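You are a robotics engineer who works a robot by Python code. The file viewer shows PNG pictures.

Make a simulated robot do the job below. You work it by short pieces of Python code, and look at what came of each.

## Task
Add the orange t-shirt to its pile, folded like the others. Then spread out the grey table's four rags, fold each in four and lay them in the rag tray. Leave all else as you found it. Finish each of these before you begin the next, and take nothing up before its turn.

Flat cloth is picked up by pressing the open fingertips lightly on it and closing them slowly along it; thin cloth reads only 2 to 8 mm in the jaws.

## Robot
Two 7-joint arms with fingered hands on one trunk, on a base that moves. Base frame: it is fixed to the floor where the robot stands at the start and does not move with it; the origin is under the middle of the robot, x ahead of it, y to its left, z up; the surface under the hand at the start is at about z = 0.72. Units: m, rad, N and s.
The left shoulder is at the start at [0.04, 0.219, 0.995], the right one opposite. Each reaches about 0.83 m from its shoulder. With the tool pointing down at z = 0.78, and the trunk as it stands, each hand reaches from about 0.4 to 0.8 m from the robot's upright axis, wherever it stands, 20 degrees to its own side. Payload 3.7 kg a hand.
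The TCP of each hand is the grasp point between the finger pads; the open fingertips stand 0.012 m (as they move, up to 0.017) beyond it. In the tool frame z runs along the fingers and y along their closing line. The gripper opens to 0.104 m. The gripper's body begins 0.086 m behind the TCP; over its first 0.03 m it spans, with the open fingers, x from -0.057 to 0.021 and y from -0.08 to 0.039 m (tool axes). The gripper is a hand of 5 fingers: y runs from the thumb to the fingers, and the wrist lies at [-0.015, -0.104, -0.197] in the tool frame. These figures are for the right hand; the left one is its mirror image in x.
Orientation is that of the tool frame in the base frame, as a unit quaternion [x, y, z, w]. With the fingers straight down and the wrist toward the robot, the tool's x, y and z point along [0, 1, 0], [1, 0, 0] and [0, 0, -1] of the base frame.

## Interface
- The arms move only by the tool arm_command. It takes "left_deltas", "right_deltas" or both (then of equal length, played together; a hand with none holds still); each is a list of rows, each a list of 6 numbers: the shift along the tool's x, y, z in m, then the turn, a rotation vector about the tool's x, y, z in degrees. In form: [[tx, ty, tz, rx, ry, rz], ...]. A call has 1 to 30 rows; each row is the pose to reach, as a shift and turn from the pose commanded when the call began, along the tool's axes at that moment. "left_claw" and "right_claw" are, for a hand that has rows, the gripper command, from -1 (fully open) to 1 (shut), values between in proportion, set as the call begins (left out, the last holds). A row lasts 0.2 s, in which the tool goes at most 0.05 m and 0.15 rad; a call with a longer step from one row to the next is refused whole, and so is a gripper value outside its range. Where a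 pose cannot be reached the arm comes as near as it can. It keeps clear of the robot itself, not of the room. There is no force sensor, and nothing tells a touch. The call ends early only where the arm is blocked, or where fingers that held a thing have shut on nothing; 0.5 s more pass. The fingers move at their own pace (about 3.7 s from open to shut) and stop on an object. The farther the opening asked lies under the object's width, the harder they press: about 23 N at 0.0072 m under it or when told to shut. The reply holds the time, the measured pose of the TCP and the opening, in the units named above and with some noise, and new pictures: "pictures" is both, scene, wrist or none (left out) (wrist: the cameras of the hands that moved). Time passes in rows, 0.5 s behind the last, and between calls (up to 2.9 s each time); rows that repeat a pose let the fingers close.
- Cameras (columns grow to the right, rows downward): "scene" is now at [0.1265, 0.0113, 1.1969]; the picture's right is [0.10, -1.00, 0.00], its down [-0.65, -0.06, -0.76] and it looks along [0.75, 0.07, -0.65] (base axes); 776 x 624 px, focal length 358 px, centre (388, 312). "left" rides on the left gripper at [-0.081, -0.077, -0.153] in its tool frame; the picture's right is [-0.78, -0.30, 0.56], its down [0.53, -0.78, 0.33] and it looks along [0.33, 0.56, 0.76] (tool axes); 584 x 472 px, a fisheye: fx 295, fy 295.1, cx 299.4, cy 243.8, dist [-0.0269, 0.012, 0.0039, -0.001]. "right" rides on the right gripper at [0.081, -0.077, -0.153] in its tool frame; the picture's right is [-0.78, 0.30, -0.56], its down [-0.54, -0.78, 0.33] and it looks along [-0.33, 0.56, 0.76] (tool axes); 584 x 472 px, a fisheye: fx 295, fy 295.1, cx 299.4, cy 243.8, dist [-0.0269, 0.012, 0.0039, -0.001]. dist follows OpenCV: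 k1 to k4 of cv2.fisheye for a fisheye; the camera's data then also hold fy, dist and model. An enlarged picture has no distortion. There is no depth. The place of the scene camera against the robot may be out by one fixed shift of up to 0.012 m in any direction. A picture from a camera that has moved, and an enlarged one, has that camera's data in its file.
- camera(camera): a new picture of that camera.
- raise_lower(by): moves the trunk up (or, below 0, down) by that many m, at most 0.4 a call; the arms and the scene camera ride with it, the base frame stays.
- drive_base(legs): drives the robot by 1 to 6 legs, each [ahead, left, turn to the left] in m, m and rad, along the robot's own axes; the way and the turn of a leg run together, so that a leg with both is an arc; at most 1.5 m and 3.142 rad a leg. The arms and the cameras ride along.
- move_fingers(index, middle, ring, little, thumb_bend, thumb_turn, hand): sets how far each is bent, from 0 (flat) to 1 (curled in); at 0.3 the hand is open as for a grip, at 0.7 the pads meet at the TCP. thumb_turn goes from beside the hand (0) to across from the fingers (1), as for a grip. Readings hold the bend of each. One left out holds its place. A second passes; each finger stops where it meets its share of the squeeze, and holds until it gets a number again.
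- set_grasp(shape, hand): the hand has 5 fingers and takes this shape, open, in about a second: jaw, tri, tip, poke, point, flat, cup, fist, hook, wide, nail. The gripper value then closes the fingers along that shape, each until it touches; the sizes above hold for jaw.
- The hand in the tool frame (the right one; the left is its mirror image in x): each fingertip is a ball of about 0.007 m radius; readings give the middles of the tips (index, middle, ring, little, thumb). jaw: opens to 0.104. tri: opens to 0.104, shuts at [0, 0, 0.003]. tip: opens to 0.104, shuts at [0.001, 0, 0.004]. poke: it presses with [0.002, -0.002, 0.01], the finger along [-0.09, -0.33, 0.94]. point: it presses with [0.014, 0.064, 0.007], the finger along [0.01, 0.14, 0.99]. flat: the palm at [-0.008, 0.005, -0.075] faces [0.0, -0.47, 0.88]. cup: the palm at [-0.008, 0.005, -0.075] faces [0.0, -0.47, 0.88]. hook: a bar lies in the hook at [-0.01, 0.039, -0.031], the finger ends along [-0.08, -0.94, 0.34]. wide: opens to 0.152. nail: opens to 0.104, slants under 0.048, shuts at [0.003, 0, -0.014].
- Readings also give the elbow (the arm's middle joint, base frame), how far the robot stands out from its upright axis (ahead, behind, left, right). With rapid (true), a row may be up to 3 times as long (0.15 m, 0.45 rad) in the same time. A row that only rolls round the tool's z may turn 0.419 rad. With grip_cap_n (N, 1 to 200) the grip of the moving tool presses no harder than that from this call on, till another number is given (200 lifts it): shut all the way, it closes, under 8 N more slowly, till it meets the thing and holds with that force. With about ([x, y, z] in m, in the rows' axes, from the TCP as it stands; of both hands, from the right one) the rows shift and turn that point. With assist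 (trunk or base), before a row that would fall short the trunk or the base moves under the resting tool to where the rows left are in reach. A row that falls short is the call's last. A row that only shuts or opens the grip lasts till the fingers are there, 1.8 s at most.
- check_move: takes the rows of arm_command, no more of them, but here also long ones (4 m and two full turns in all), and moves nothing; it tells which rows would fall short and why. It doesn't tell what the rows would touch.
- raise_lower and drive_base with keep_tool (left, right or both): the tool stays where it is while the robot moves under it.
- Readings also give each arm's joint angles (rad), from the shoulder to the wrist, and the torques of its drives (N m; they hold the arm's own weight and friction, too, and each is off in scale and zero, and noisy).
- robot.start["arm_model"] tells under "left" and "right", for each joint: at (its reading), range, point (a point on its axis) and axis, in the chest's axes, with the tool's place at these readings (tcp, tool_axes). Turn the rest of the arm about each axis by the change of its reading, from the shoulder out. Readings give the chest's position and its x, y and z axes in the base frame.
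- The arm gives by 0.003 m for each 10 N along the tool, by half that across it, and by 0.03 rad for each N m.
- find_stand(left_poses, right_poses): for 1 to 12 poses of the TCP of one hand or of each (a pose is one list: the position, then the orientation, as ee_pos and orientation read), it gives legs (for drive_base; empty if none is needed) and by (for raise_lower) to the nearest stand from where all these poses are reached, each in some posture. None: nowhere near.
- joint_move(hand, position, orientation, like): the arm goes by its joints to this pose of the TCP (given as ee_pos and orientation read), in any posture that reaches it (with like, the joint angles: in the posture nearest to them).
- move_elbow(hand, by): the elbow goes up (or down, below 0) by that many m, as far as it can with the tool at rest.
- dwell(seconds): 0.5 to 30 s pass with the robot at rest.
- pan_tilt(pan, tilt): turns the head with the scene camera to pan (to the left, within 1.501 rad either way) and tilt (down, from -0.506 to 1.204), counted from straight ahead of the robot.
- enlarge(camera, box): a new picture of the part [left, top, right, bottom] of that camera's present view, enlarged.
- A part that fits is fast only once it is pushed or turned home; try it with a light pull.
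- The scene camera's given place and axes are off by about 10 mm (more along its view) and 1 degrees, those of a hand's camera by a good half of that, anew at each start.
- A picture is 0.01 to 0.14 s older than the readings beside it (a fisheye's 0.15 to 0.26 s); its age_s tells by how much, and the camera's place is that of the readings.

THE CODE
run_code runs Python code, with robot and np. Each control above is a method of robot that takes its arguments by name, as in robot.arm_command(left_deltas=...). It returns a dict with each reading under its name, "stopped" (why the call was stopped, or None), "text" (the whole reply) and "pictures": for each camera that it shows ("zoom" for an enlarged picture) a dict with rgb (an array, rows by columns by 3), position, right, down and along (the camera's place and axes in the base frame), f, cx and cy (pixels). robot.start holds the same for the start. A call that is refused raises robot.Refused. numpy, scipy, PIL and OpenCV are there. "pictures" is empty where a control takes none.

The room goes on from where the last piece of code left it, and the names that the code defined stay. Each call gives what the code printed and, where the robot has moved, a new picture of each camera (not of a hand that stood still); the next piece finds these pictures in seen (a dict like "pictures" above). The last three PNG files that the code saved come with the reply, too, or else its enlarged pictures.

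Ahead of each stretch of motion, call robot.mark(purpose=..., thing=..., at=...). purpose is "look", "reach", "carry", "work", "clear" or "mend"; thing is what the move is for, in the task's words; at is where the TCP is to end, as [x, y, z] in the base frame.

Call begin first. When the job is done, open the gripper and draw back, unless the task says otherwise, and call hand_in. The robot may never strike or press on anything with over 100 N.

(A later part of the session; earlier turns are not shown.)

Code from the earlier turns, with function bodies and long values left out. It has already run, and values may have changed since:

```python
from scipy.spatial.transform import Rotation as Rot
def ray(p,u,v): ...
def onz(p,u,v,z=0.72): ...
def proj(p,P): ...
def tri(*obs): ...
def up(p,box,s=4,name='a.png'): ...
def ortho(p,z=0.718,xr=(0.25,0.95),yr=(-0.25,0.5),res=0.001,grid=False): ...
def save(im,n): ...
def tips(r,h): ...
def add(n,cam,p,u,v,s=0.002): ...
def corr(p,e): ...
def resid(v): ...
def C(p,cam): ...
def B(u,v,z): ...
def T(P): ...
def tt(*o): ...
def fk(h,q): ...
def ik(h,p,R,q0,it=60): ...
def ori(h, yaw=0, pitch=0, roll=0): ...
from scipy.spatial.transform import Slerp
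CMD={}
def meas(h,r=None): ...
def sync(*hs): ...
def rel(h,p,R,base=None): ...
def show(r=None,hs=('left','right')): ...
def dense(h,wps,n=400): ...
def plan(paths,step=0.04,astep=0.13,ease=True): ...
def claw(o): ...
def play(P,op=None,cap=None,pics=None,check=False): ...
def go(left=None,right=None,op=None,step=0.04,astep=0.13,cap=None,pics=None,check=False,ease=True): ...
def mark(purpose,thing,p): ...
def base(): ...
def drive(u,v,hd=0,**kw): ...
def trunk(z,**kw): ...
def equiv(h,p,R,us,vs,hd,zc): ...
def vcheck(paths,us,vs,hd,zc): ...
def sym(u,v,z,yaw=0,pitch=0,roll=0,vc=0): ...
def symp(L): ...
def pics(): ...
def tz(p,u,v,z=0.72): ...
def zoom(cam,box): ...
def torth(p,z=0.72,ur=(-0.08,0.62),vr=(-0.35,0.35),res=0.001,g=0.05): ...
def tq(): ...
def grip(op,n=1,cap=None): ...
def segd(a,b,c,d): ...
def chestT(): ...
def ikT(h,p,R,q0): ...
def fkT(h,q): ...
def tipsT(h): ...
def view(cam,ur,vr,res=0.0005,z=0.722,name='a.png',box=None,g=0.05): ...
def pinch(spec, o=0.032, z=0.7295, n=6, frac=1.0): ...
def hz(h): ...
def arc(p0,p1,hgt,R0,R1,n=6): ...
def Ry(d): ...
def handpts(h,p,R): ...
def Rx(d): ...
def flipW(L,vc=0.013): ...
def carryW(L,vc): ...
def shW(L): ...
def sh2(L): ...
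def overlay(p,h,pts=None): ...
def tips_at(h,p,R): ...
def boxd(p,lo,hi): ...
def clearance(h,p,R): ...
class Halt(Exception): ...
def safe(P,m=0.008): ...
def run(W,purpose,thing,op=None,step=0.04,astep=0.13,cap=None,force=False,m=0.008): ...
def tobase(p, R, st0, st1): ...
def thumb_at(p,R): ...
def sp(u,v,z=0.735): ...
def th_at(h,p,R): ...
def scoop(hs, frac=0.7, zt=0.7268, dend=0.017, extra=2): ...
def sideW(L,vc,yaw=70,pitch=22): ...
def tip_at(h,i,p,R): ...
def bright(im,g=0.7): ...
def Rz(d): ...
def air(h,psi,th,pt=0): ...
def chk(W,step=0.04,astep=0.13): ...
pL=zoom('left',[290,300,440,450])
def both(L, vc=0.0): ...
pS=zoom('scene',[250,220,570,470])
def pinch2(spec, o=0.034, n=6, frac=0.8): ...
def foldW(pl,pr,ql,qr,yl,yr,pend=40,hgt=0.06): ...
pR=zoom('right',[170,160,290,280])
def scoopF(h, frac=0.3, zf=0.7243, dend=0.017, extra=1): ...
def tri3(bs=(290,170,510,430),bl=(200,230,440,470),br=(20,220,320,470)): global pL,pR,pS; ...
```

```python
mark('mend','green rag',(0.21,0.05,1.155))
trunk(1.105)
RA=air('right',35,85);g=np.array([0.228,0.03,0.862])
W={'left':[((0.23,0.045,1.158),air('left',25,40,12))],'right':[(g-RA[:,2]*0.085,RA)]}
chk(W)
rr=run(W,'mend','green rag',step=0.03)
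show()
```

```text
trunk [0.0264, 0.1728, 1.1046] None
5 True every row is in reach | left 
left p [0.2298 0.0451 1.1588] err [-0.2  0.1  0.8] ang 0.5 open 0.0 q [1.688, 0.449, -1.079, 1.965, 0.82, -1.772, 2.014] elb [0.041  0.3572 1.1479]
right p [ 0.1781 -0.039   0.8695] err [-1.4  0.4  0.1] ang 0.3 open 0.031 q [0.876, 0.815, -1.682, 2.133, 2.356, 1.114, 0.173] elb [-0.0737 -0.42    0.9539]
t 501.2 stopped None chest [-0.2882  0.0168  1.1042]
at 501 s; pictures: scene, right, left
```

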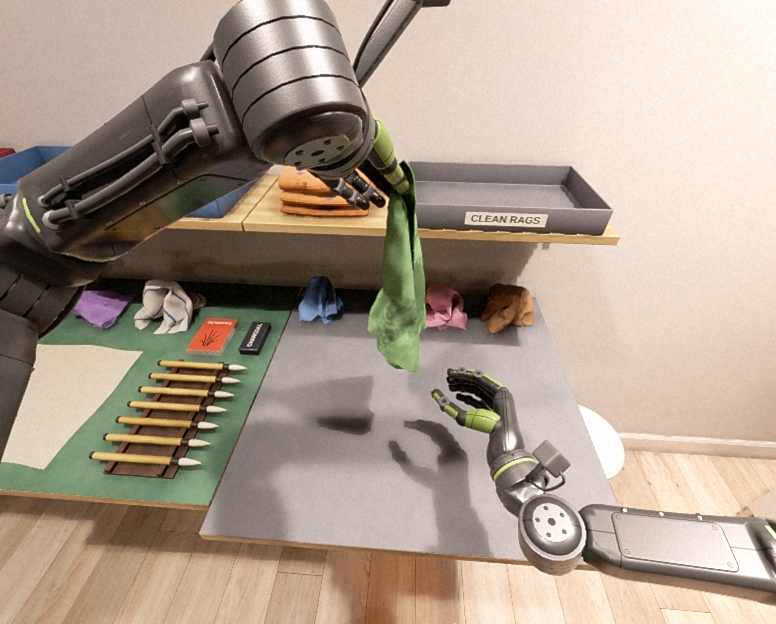

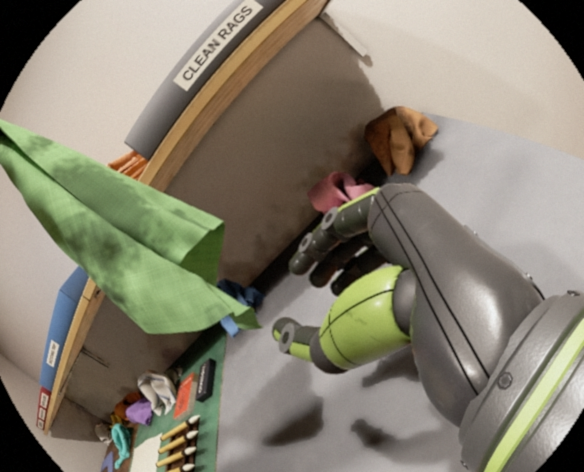

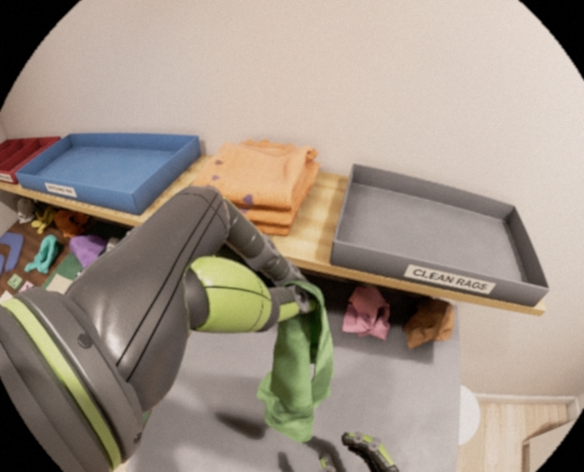

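```python
tri3((340,280,480,420),(230,290,410,470),(150,220,350,420))
```

```text
at 504 s; pictures: a.png, b.png, c.png
```

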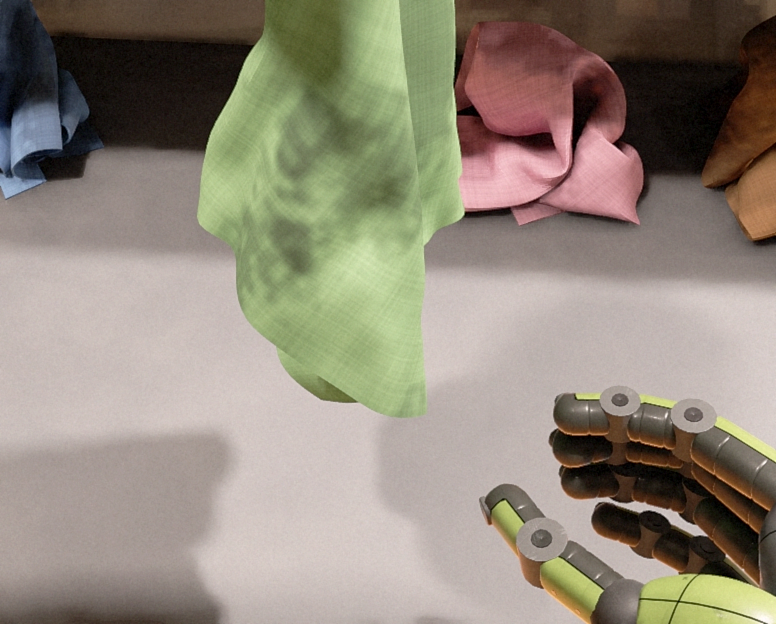

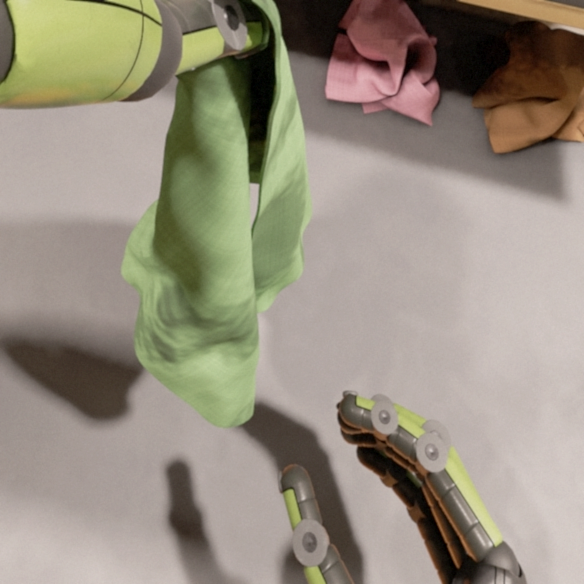

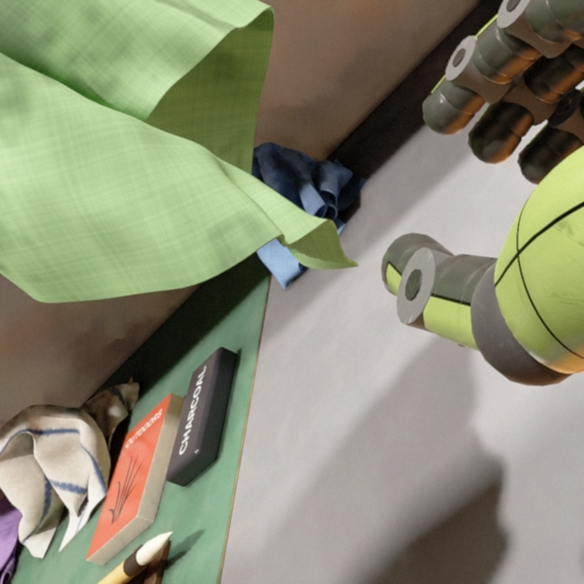

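```python
print('tip',tt((pS,356,402),(pR,357,264)))
for z in (0.835,0.845,0.855): print(z,tz(pR,357,264,z))
print('front fold',tt((pS,410,417),(pL,232,427)),'R edge of it',tt((pS,426,410),(pL,253,412),(pR,283,236)))
print('left low',tt((pS,242,312),(pL,138,355),(pR,42,302)))
print('back piece',tt((pS,280,358),(pR,307,267)))
print(tipsT('right'))
```

```text
tip (array([0.2237, 0.0288, 0.8454]), array([0.0016, 0.0016]))
0.835 [0.2374 0.0412 0.835 ]
0.845 [0.2218 0.0288 0.845 ]
0.855 [0.2062 0.0165 0.855 ]
front fold (array([0.171 , 0.0129, 0.9036]), array([0.0026, 0.0026])) R edge of it (array([0.1829, 0.0047, 0.8923]), array([0.0008, 0.0026, 0.002 ]))
left low (array([0.1849, 0.0663, 0.9308]), array([0.0025, 0.0029, 0.002 ]))
back piece (array([0.2436, 0.0587, 0.8467]), array([0.0007, 0.0007]))
[[ 0.1991 -0.0477  0.8753]
 [ 0.1979 -0.0488  0.8587]
 [ 0.1946 -0.0539  0.842 ]
 [ 0.1887 -0.0651  0.8277]
 [ 0.1616 -0.0236  0.8687]]
at 504 s; pictures: none, as the robot has not moved
```

```python
g=np.array([0.223,0.038,0.865])
rr=run({'right':[(g-RA[:,2]*0.05-[0,0,0.004],RA),(g,RA)]},'mend','green rag',step=0.025)
tri3((370,320,470,410),(250,370,370,470),(200,220,360,380))
```

```text
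at 506 s; pictures: scene, right, a.png, b.png, c.png
```

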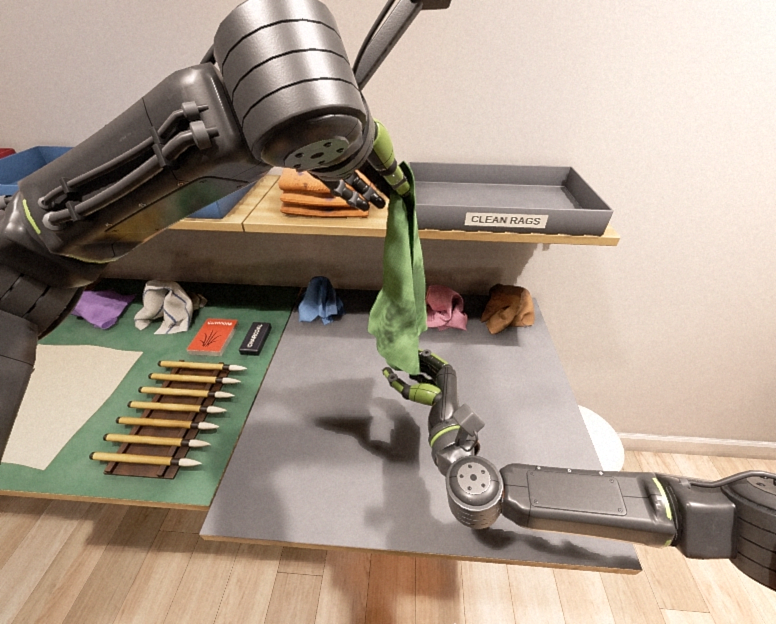

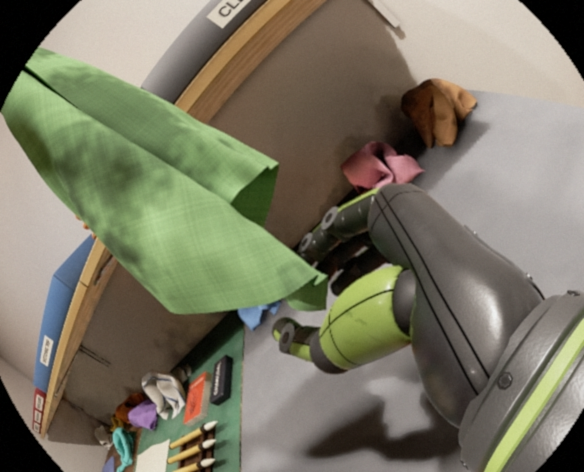

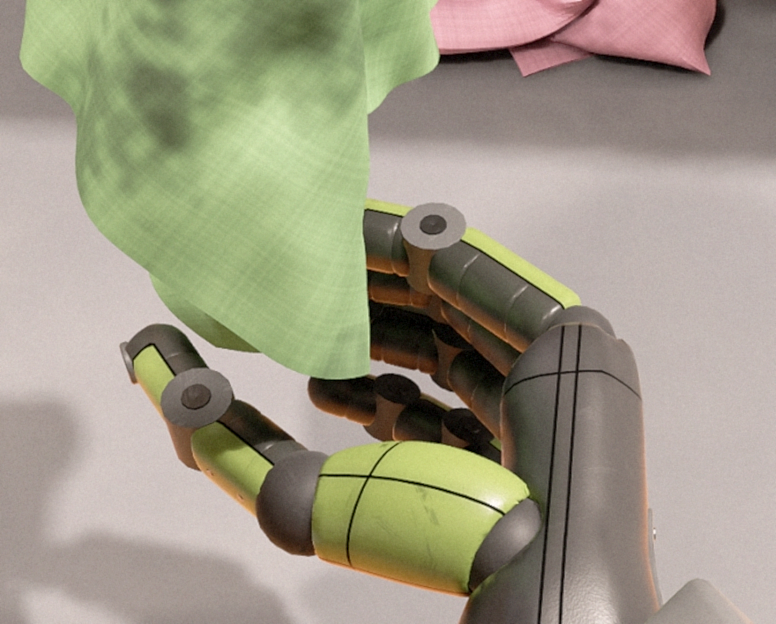

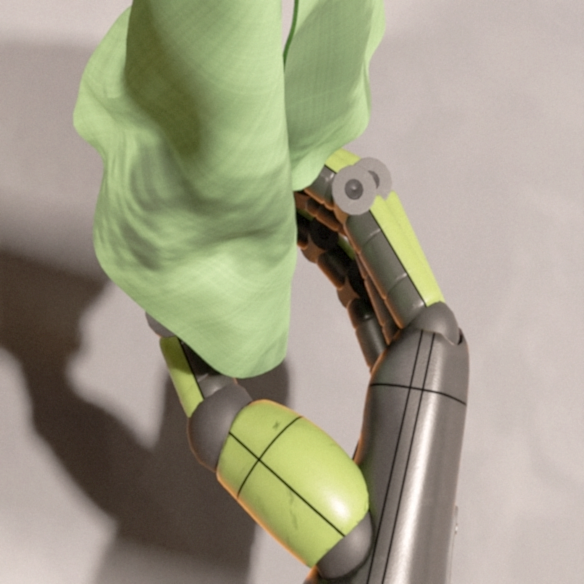

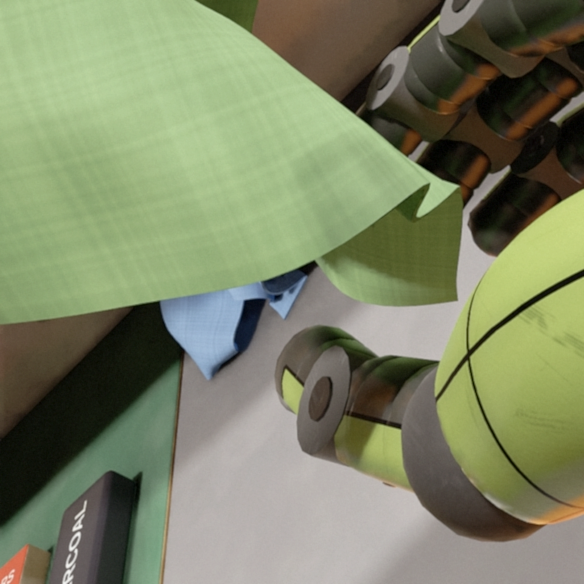

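```python
p,R=CMD['right']
mark('mend','green rag',p)
rr=play({'right':[(p+[0.002,0.0,0.002],R)]*6},{'right':0},cap=10)
print(np.array(rr['right_fingertips'])[[0,1,4],1]);show()
W={'right':[((0.22,-0.04,0.93),air('right',20,65,3)),((0.21,-0.07,1.02),air('right',8,42,8)),((0.21,-0.035,1.10),air('right',0,25,12))],
   'left':[((0.225,0.10,1.12),air('left',18,45,10)),((0.215,0.15,1.04),air('left',12,55,6)),((0.21,0.11,0.93),air('left',10,70,3))]}
for a,b in zip(W['left'],W['right']): print(np.linalg.norm(np.array(a[0])-b[0]))
chk(W)
save(bright(zoom('right',[200,220,360,380])['rgb'],0.85),'c.png')
```

```text
[ 0.0027  0.0026 -0.0108]
left p [0.2298 0.0456 1.1586] err [-0.2  0.6  0.6] ang 0.5 open 0.0 q [1.684, 0.45, -1.079, 1.969, 0.82, -1.772, 2.014] elb [0.041  0.3581 1.1479]
right p [0.2242 0.039  0.8668] err [-0.8  1.  -0.2] ang 0.5 open 0.0 q [0.93, 0.534, -1.651, 1.906, 2.471, 1.127, 0.113] elb [-0.0249 -0.3475  0.9351]
t 507.9 stopped None chest [-0.2883  0.0172  1.105 ]
0.23606143268225757
0.22096379793984353
0.22343902971504334
10 True right hand would fall short: row 4, 5, 6, 7, 8, 9, 10 (row 4: joint 3, 5 at its end (1 is at the shoulder); short by 0.01 m and 0.052 rad; another posture of the arm reaches the last pose; with assist the robot looks for a place from which the rows are in reach) | left
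at 508 s; pictures: scene, right, c.png
```

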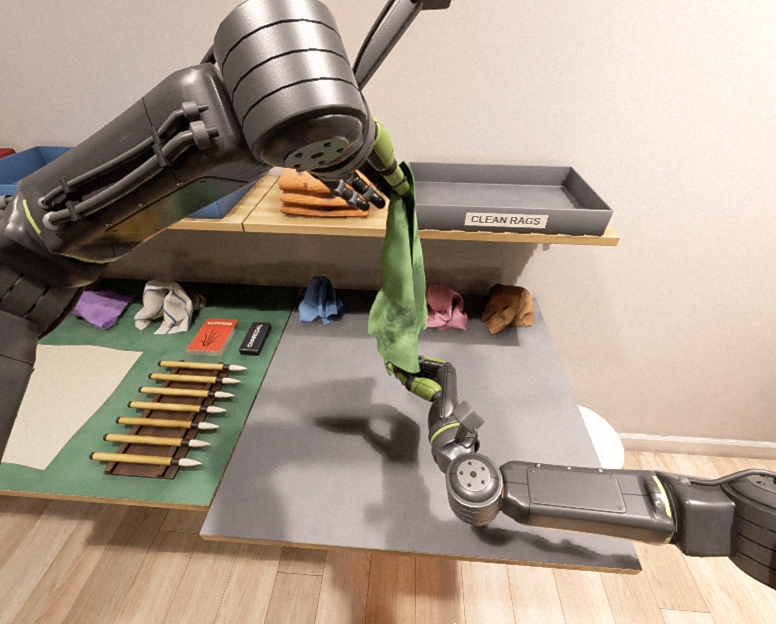

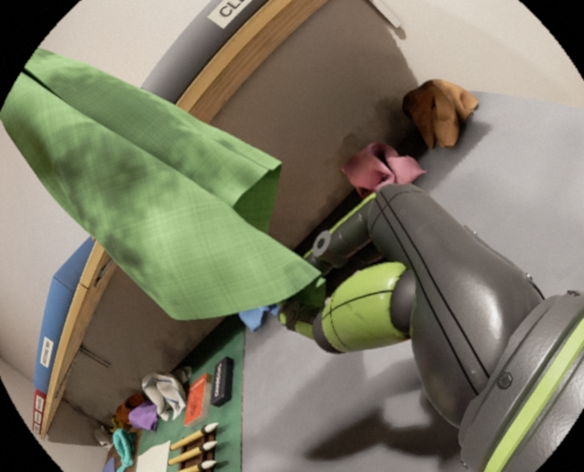

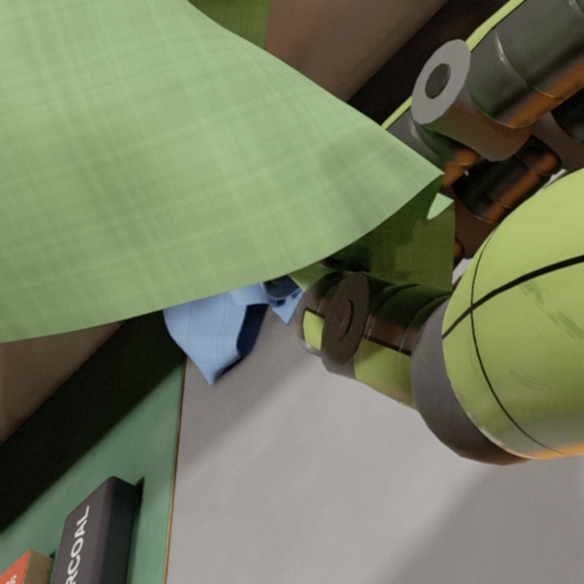

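```python
Lw=[((0.225,0.085,1.125),air('left',20,43,11)),((0.22,0.115,1.08),air('left',15,50,8)),((0.215,0.14,1.02),air('left',12,58,6)),((0.21,0.11,0.93),air('left',10,70,3))]
for nm,Rw in [('a',[((0.205,-0.05,0.92),air('right',8,82,0)),((0.2,-0.10,0.98),air('right',-15,66,4)),((0.21,-0.08,1.05),air('right',-15,42,10)),((0.21,-0.04,1.10),air('right',0,25,12))]),
              ('b',[((0.205,-0.05,0.92),air('right',0,88,0)),((0.2,-0.10,0.98),air('right',-25,75,0)),((0.21,-0.08,1.05),air('right',-22,45,8)),((0.21,-0.04,1.10),air('right',-5,25,12))])]:
    W={'left':Lw,'right':Rw};print(nm,[round(np.linalg.norm(np.array(a[0])-b[0]),3) for a,b in zip(Lw,Rw)]);chk(W)
    chk({'right':Rw+[((0.15,-0.085,1.0),air('right',-10,20,10)),((0.37,-0.085,0.75),air('right',-10,8,5))]},0.049,0.145)
```

```text
a [np.float64(0.246), np.float64(0.238), np.float64(0.222), np.float64(0.227)]
14 True every row is in reach | left 
34 True every row is in reach | right 
b [np.float64(0.246), np.float64(0.238), np.float64(0.222), np.float64(0.227)]
17 True every row is in reach | left 
38 True every row is in reach | right
at 511 s; pictures: scene
```

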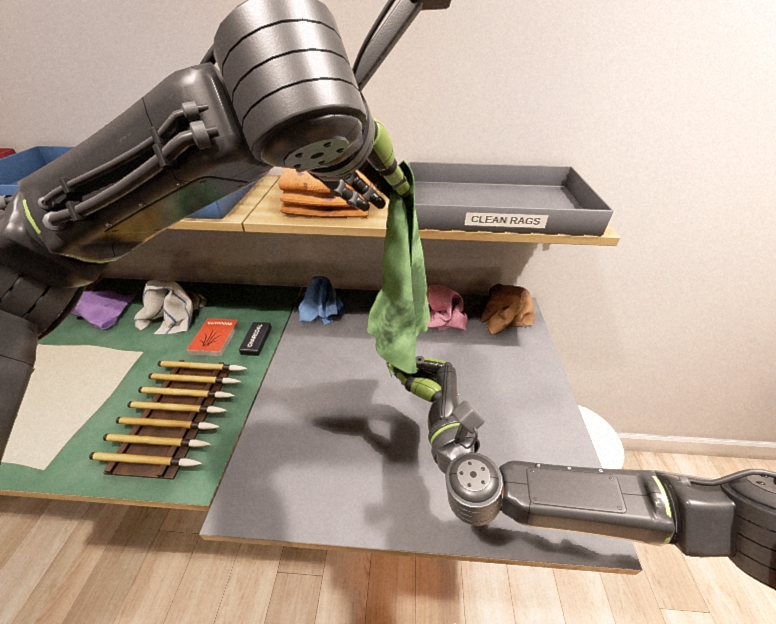

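```python
Rw=[((0.205,-0.05,0.92),air('right',8,82,0)),((0.2,-0.10,0.98),air('right',-15,66,4)),((0.21,-0.08,1.05),air('right',-15,42,10)),((0.21,-0.04,1.10),air('right',0,25,12))]
rr=run({'left':Lw,'right':Rw},'mend','green rag',step=0.035)
print(np.array(rr['right_fingertips'])[[0,1,4],1]);show()
def letgo(h,R2,d,op=0.03,thing='rag'):
    p,R=CMD[h];sl=Slerp([0,1],Rot.from_matrix([R,R2]))
    P={h:[(p+np.array(d)*f,sl(f).as_matrix()) for f in (0,0.02,0.08,0.25,0.55,0.85,1)]}
    mark('clear',thing,P[h][-1][0]);return play(P,{h:op})
if np.array(rr['right_fingertips'])[4,1]<-0.006:
    rr=letgo('left',air('left',10,78,0),(-0.01,0.04,-0.015),thing='green rag')
```

```text
[ 0.0016  0.0009 -0.0081]
left p [0.2094 0.1096 0.9303] err [-0.6 -0.4  0.3] ang 0.5 open 0.0 q [0.635, 0.993, -0.892, 2.103, 0.473, -0.433, 1.99] elb [-0.1287  0.4934  0.963 ]
right p [ 0.2095 -0.0388  1.1004] err [-0.5  1.2  0.4] ang 0.2 open 0.0 q [1.848, 0.73, -1.389, 2.033, 1.141, -1.283, 1.587] elb [-0.0125 -0.3994  1.1779]
t 515.4 stopped None chest [-0.2886  0.0178  1.1052]
at 519 s; pictures: scene, right, left
```

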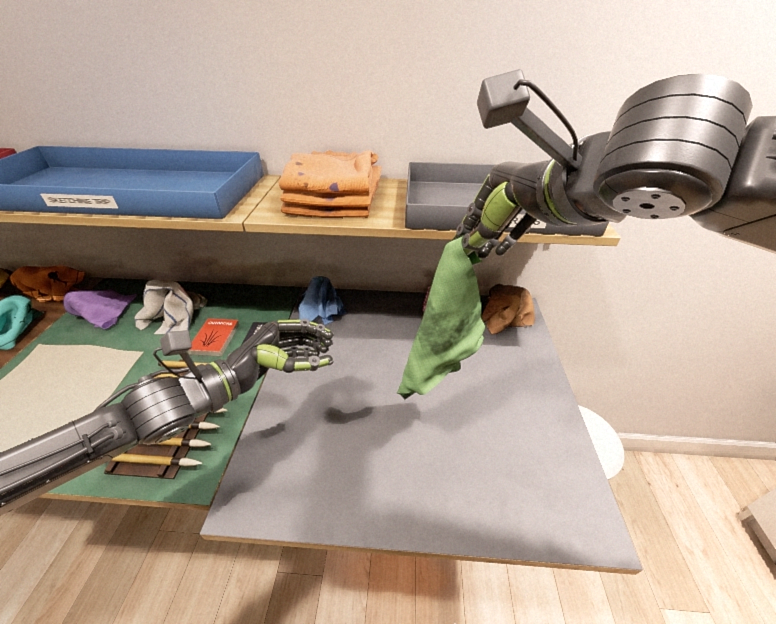

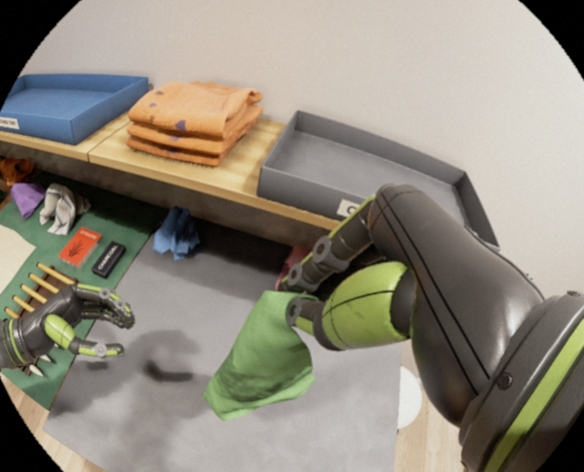

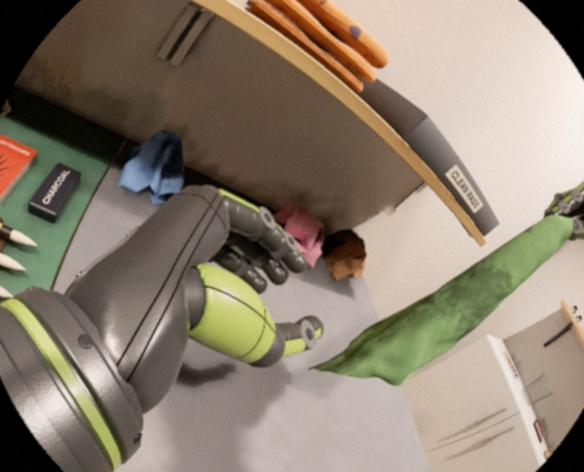

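```python
show();tri3((360,210,560,430),(270,180,570,460),(130,250,370,470))
```

```text
left p [0.2001 0.149  0.9146] err [ 0.1 -1.  -0.4] ang 0.5 open 0.0304 q [0.531, 1.108, -0.894, 2.007, 0.539, -0.075, 1.99] elb [-0.1602  0.5131  0.9781]
right p [ 0.2099 -0.0385  1.0999] err [-0.1  1.5 -0.1] ang 0.3 open 0.0 q [1.848, 0.728, -1.389, 2.032, 1.14, -1.283, 1.587] elb [-0.0115 -0.3993  1.1778]
t 518.5 stopped None chest [-0.2886  0.0179  1.1052]
at 522 s; pictures: a.png, b.png, c.png
```

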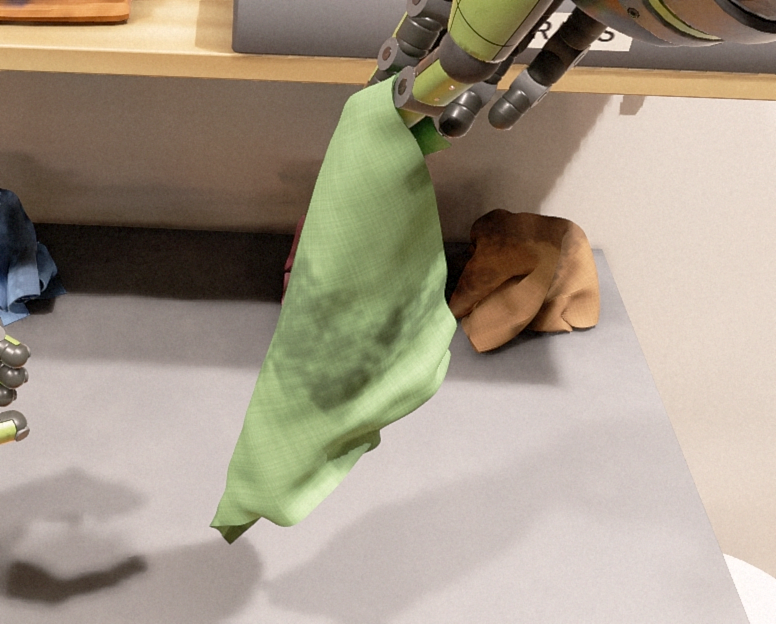

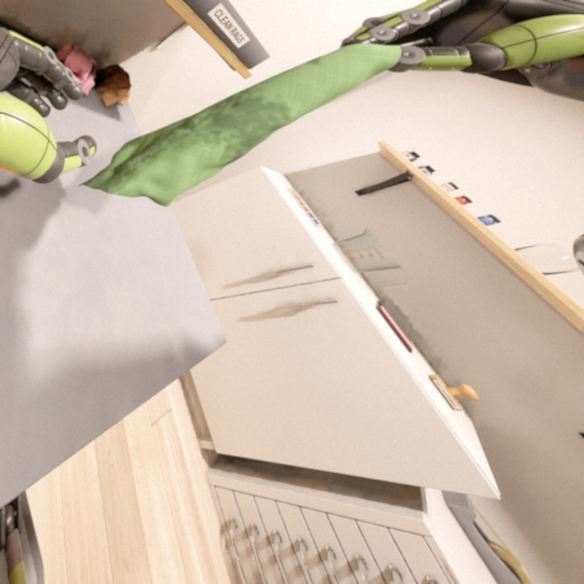

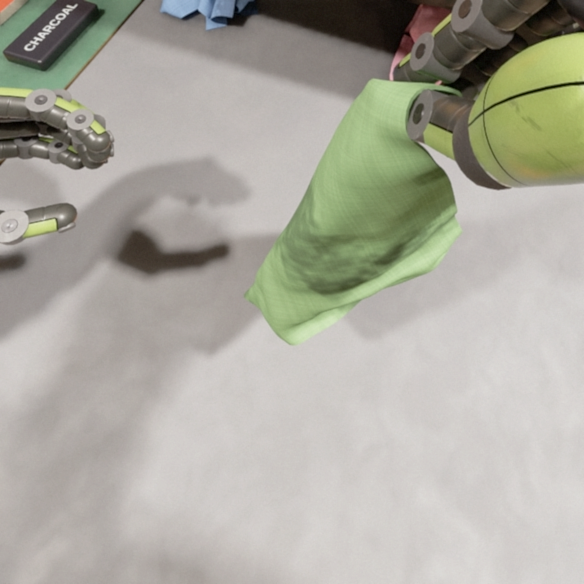

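```python
tri3((420,290,510,390),(300,270,460,410),(240,310,340,420))
for ps,th in ((60,25),(75,25),(60,40),(80,40),(90,50)):
    print(ps,th,end=' ');chk({'right':[((0.27,-0.06,1.10),air('right',ps,th,12))]})
for ps in (60,80,95):
    print('L',ps,end=' ');chk({'left':[((0.12,0.02,0.90),air('left',ps,80,0)),((0.2,-0.04,0.90),air('left',ps,80,0))]})
chk({'right':[((0.21,-0.04,1.08),air('right',-10,-25,12))]})
```

```text
60 25 9 True every row is in reach | right 
75 25 11 True every row is in reach | right 
60 40 9 True every row is in reach | right 
80 40 11 True every row is in reach | right 
90 50 13 True right hand would fall short: row 12, 13 (row 12: joint 6, 7 at its end (1 is at the shoulder); short by 0.004 m and 0.14 rad; another posture of the arm reaches the last pose; with assist the robot looks for a place from which the rows are in reach) | right 
L 60 11 True every row is in reach | left 
L 80 14 True every row is in reach | left 
L 95 16 True left hand would fall short: row 13, 14, 15, 16 (row 13: the arm would meet the robot's body; short by 0.011 m and 0.07 rad; no clear posture reaches the last pose from here; it does with the base -0.071 m ahead and -0.071 to the left; it does with the tool turned by [-0.052, 0.0, -0.262] rad about the base axes; with assist the robot looks for a place from which the rows are in reach) | left 
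8 True every row is in reach | right
at 527 s; pictures: scene, a.png, b.png, c.png
```

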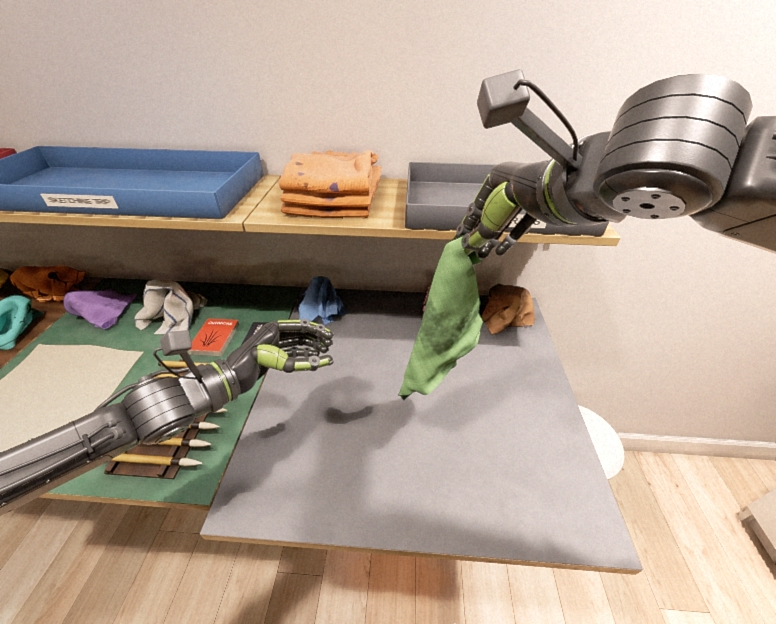

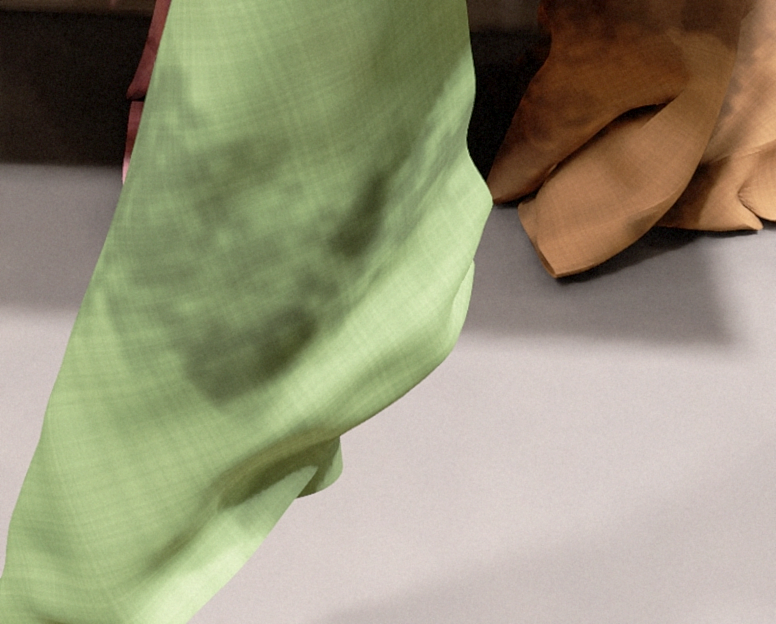

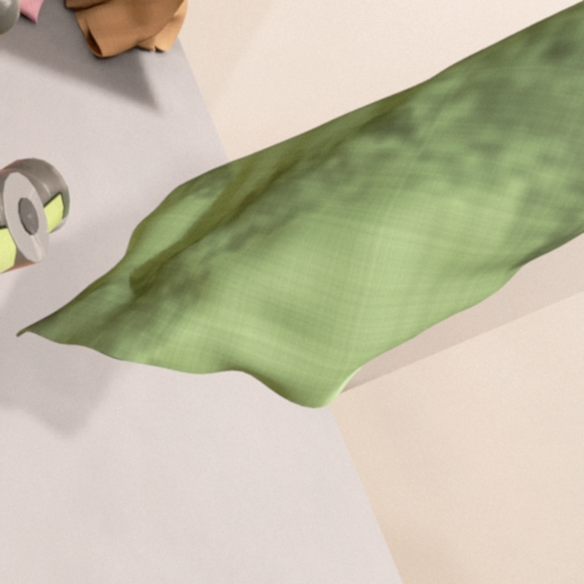

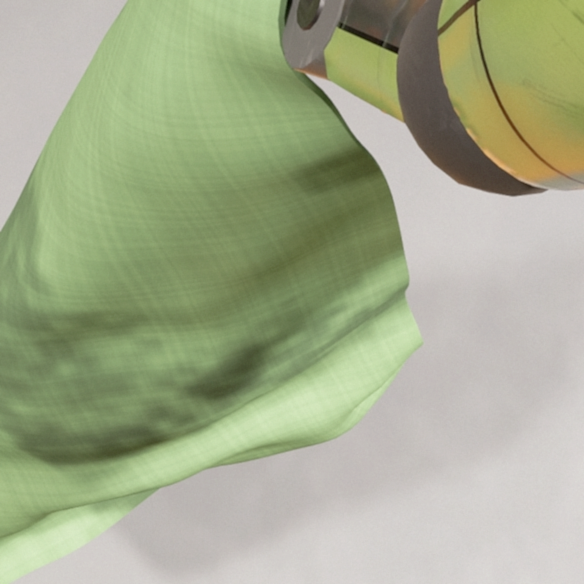

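```python
W={'right':[((0.21,-0.045,1.09),air('right',-12,-28,6))]};chk(W)
rr=run(W,'mend','green rag',step=0.03);show()
```

```text
8 True every row is in reach | right 
left p [0.2002 0.1492 0.9146] err [ 0.2 -0.8 -0.4] ang 0.6 open 0.0304 q [0.529, 1.107, -0.892, 2.007, 0.538, -0.075, 1.99] elb [-0.1599  0.5123  0.978 ]
right p [ 0.2093 -0.0433  1.0901] err [-0.7  1.7  0.1] ang 0.3 open 0.0 q [2.084, 0.335, -1.641, 1.805, 1.201, -1.662, 1.0] elb [ 0.0162 -0.2878  1.255 ]
t 531.5 stopped None chest [-0.2885  0.0187  1.1055]
at 532 s; pictures: scene, right
```

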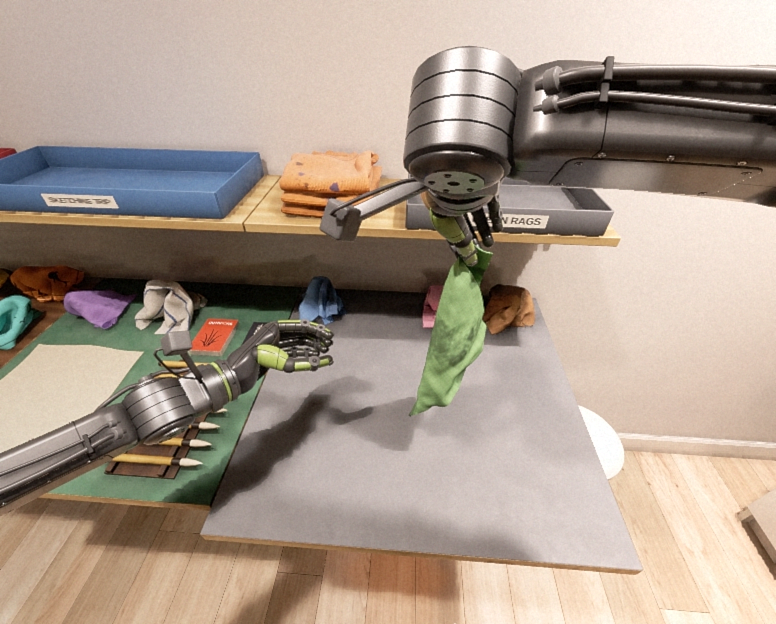

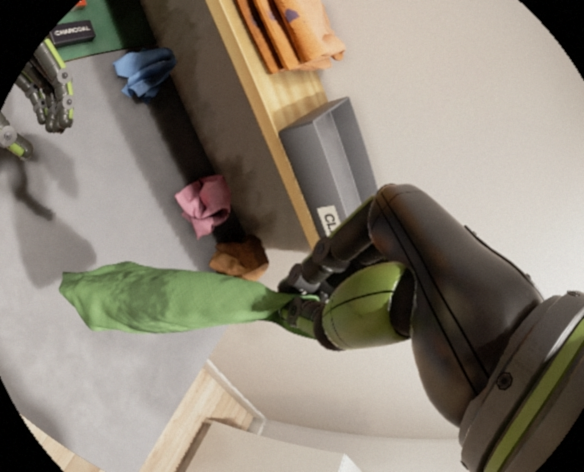

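```python
tri3((360,210,560,430),(290,200,520,430),(130,250,370,470))
```

```text
at 535 s; pictures: a.png, b.png, c.png
```

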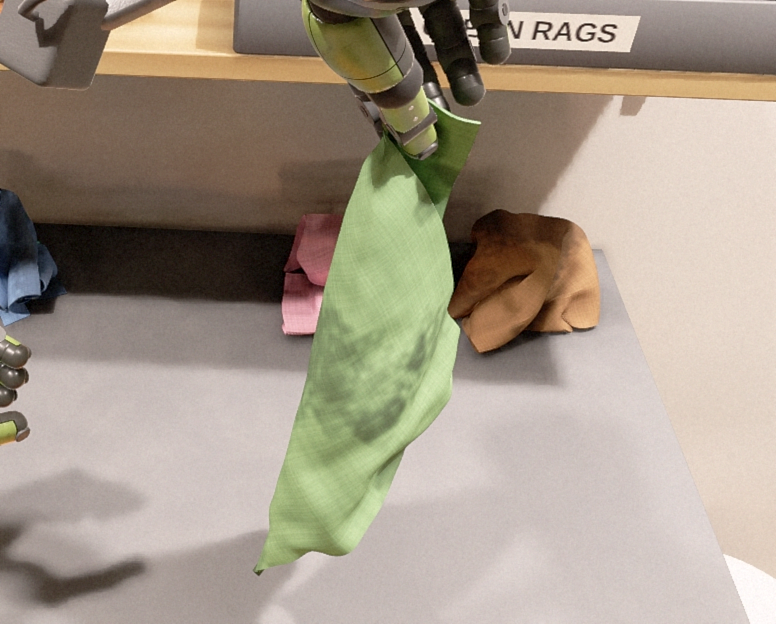

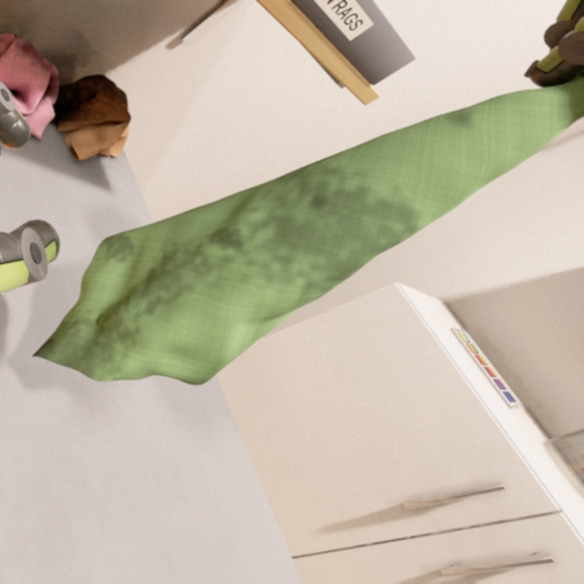

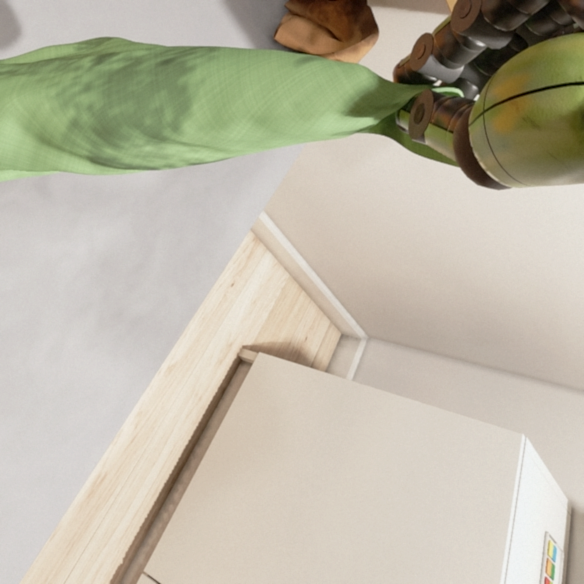

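```python
from PIL import Image
for c in ['scene','left','right']:
    r=robot.camera(camera=c)
    Image.fromarray(r['pictures'][c]['rgb']).save(f'/tmp/{c}.png')
print(r['text'])
```

```text
taken
at 536 s; pictures: scene.png, left.png, right.png
```

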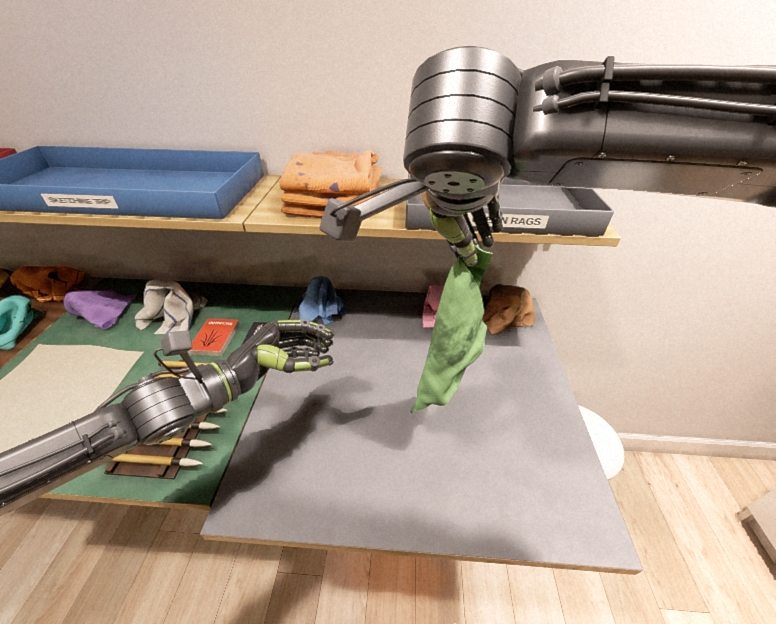

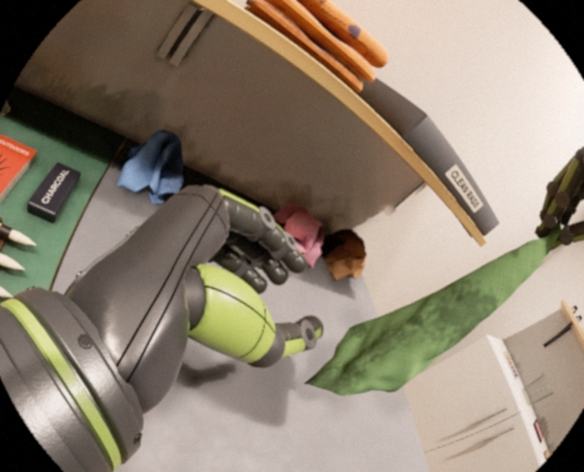

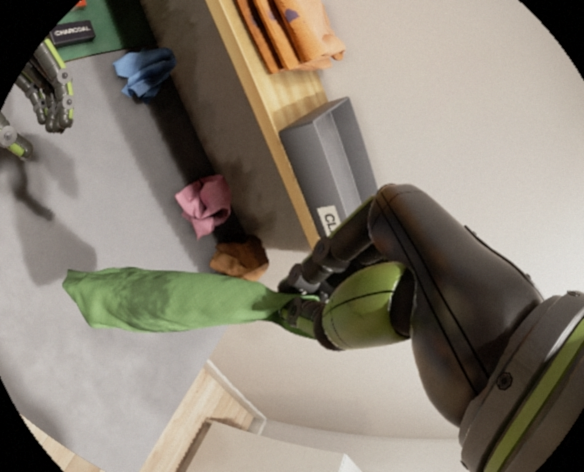

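```python
show()
tri3((340,220,560,440),(290,200,580,460),(40,220,340,380))
```

```text
left p [0.2002 0.1492 0.9146] err [ 0.2 -0.8 -0.4] ang 0.6 open 0.0304 q [0.529, 1.107, -0.892, 2.007, 0.538, -0.075, 1.99] elb [-0.1599  0.5123  0.978 ]
right p [ 0.2093 -0.0433  1.0901] err [-0.7  1.7  0.1] ang 0.3 open 0.0 q [2.084, 0.335, -1.641, 1.805, 1.201, -1.662, 1.0] elb [ 0.0162 -0.2878  1.255 ]
t 531.5 stopped None chest [-0.2885  0.0187  1.1055]
at 536 s; pictures: a.png, b.png, c.png
```

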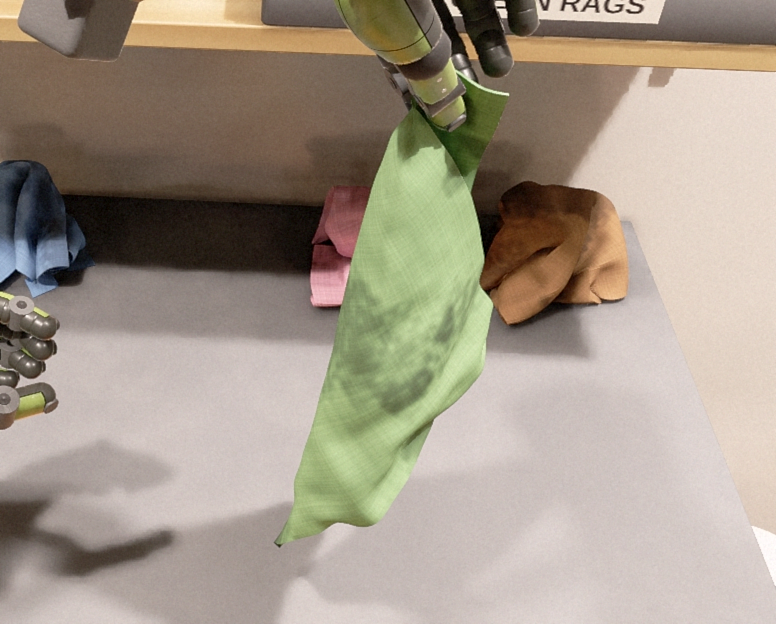

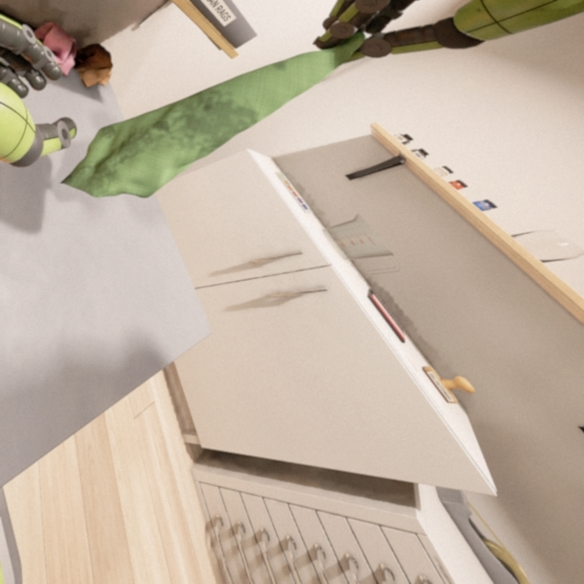

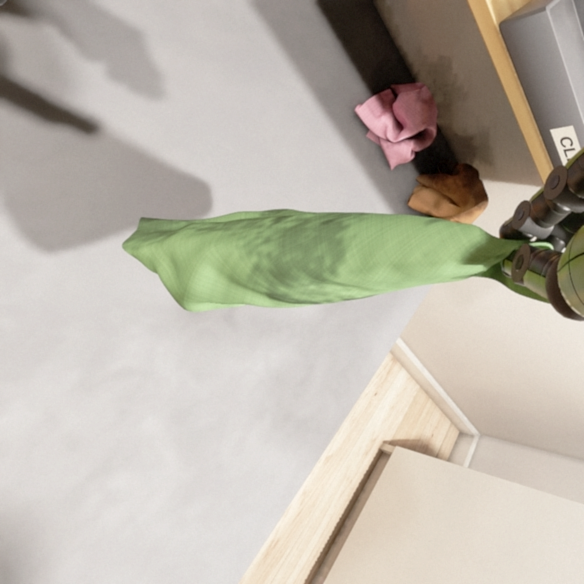

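```python
W={'right':[((0.24,-0.05,1.10),air('right',30,0,10)),((0.27,-0.06,1.10),air('right',75,30,12))],
   'left':[((0.17,0.13,0.90),air('left',30,79,0)),((0.15,0.08,0.885),air('left',52,80,0))]}
chk(W)
for h in W:
    print(h,handpts(h,*W[h][-1])[1:],clearance(h,*W[h][-1]))
```

```text
14 True every row is in reach | left 
right (array([0.1379, 0.0523, 1.2407]), array([0.2455, 0.0443, 1.2562])) {'shelf': np.float64(0.12592521767386244), 'tray': np.float64(0.20194404553911913), 'table': np.float64(0.4386259048890328), 'wall': np.float64(0.33857984512028)}
left (array([-0.069 ,  0.1191,  0.9044]), array([-0.0051,  0.1034,  0.9913])) {'shelf': np.float64(0.24042617716104506), 'tray': np.float64(0.36621779002144017), 'table': np.float64(0.13046707681676872), 'wall': np.float64(0.45631840418002934)}
at 536 s; pictures: scene
```

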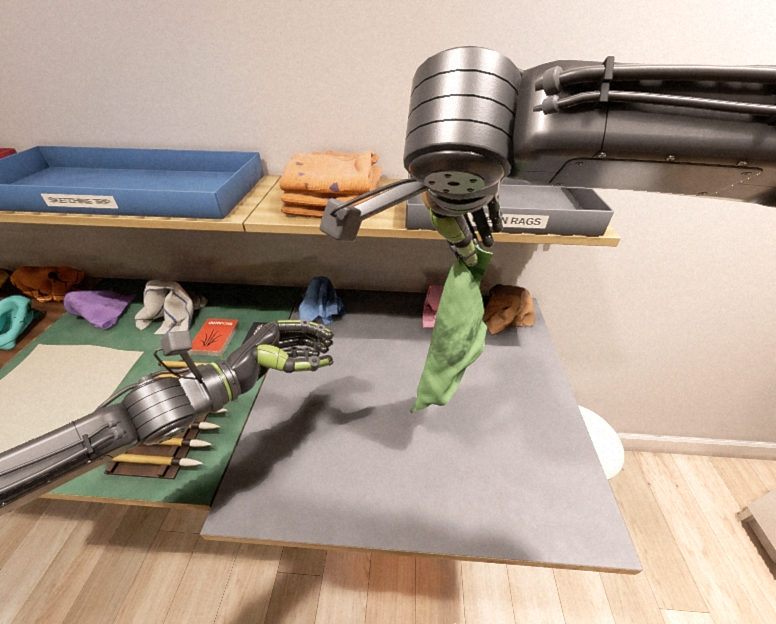

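```python
run(W,'mend','green rag',step=0.03,astep=0.11);show()
```

```text
left p [0.1495 0.0778 0.8852] err [-0.5 -2.2  0.2] ang 0.3 open 0.0304 q [-0.22, 0.098, -0.55, 2.272, -0.82, -0.794, 2.161] elb [-0.3025  0.2571  0.793 ]
right p [ 0.269  -0.0601  1.0996] err [-1.  -0.1 -0.4] ang 0.4 open 0.0 q [2.154, 0.099, -1.897, 1.459, 1.339, -1.904, 2.672] elb [ 0.0179 -0.2153  1.2749]
t 540.2 stopped None chest [-0.2894  0.0175  1.1049]
at 540 s; pictures: scene, right, left
```

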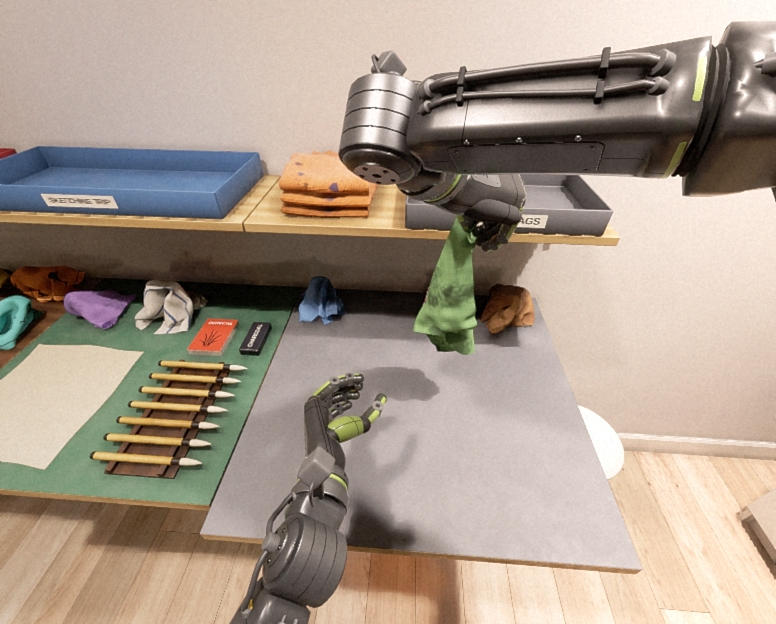

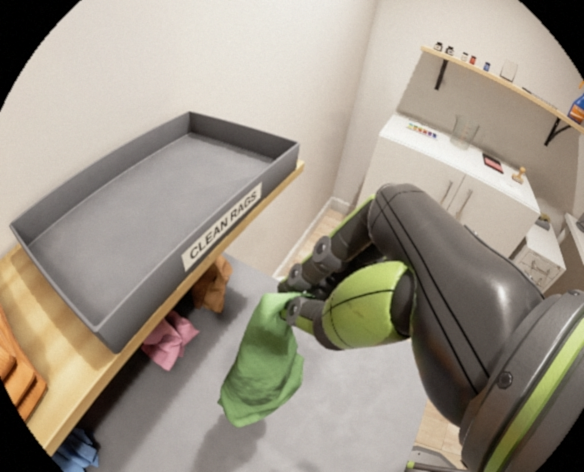

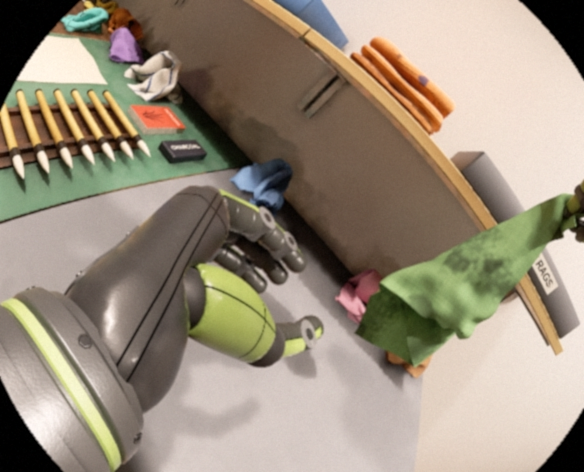

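```python
tri3((370,200,530,370),(330,190,570,400),(170,270,360,440))
```

```text
at 544 s; pictures: a.png, b.png, c.png
```

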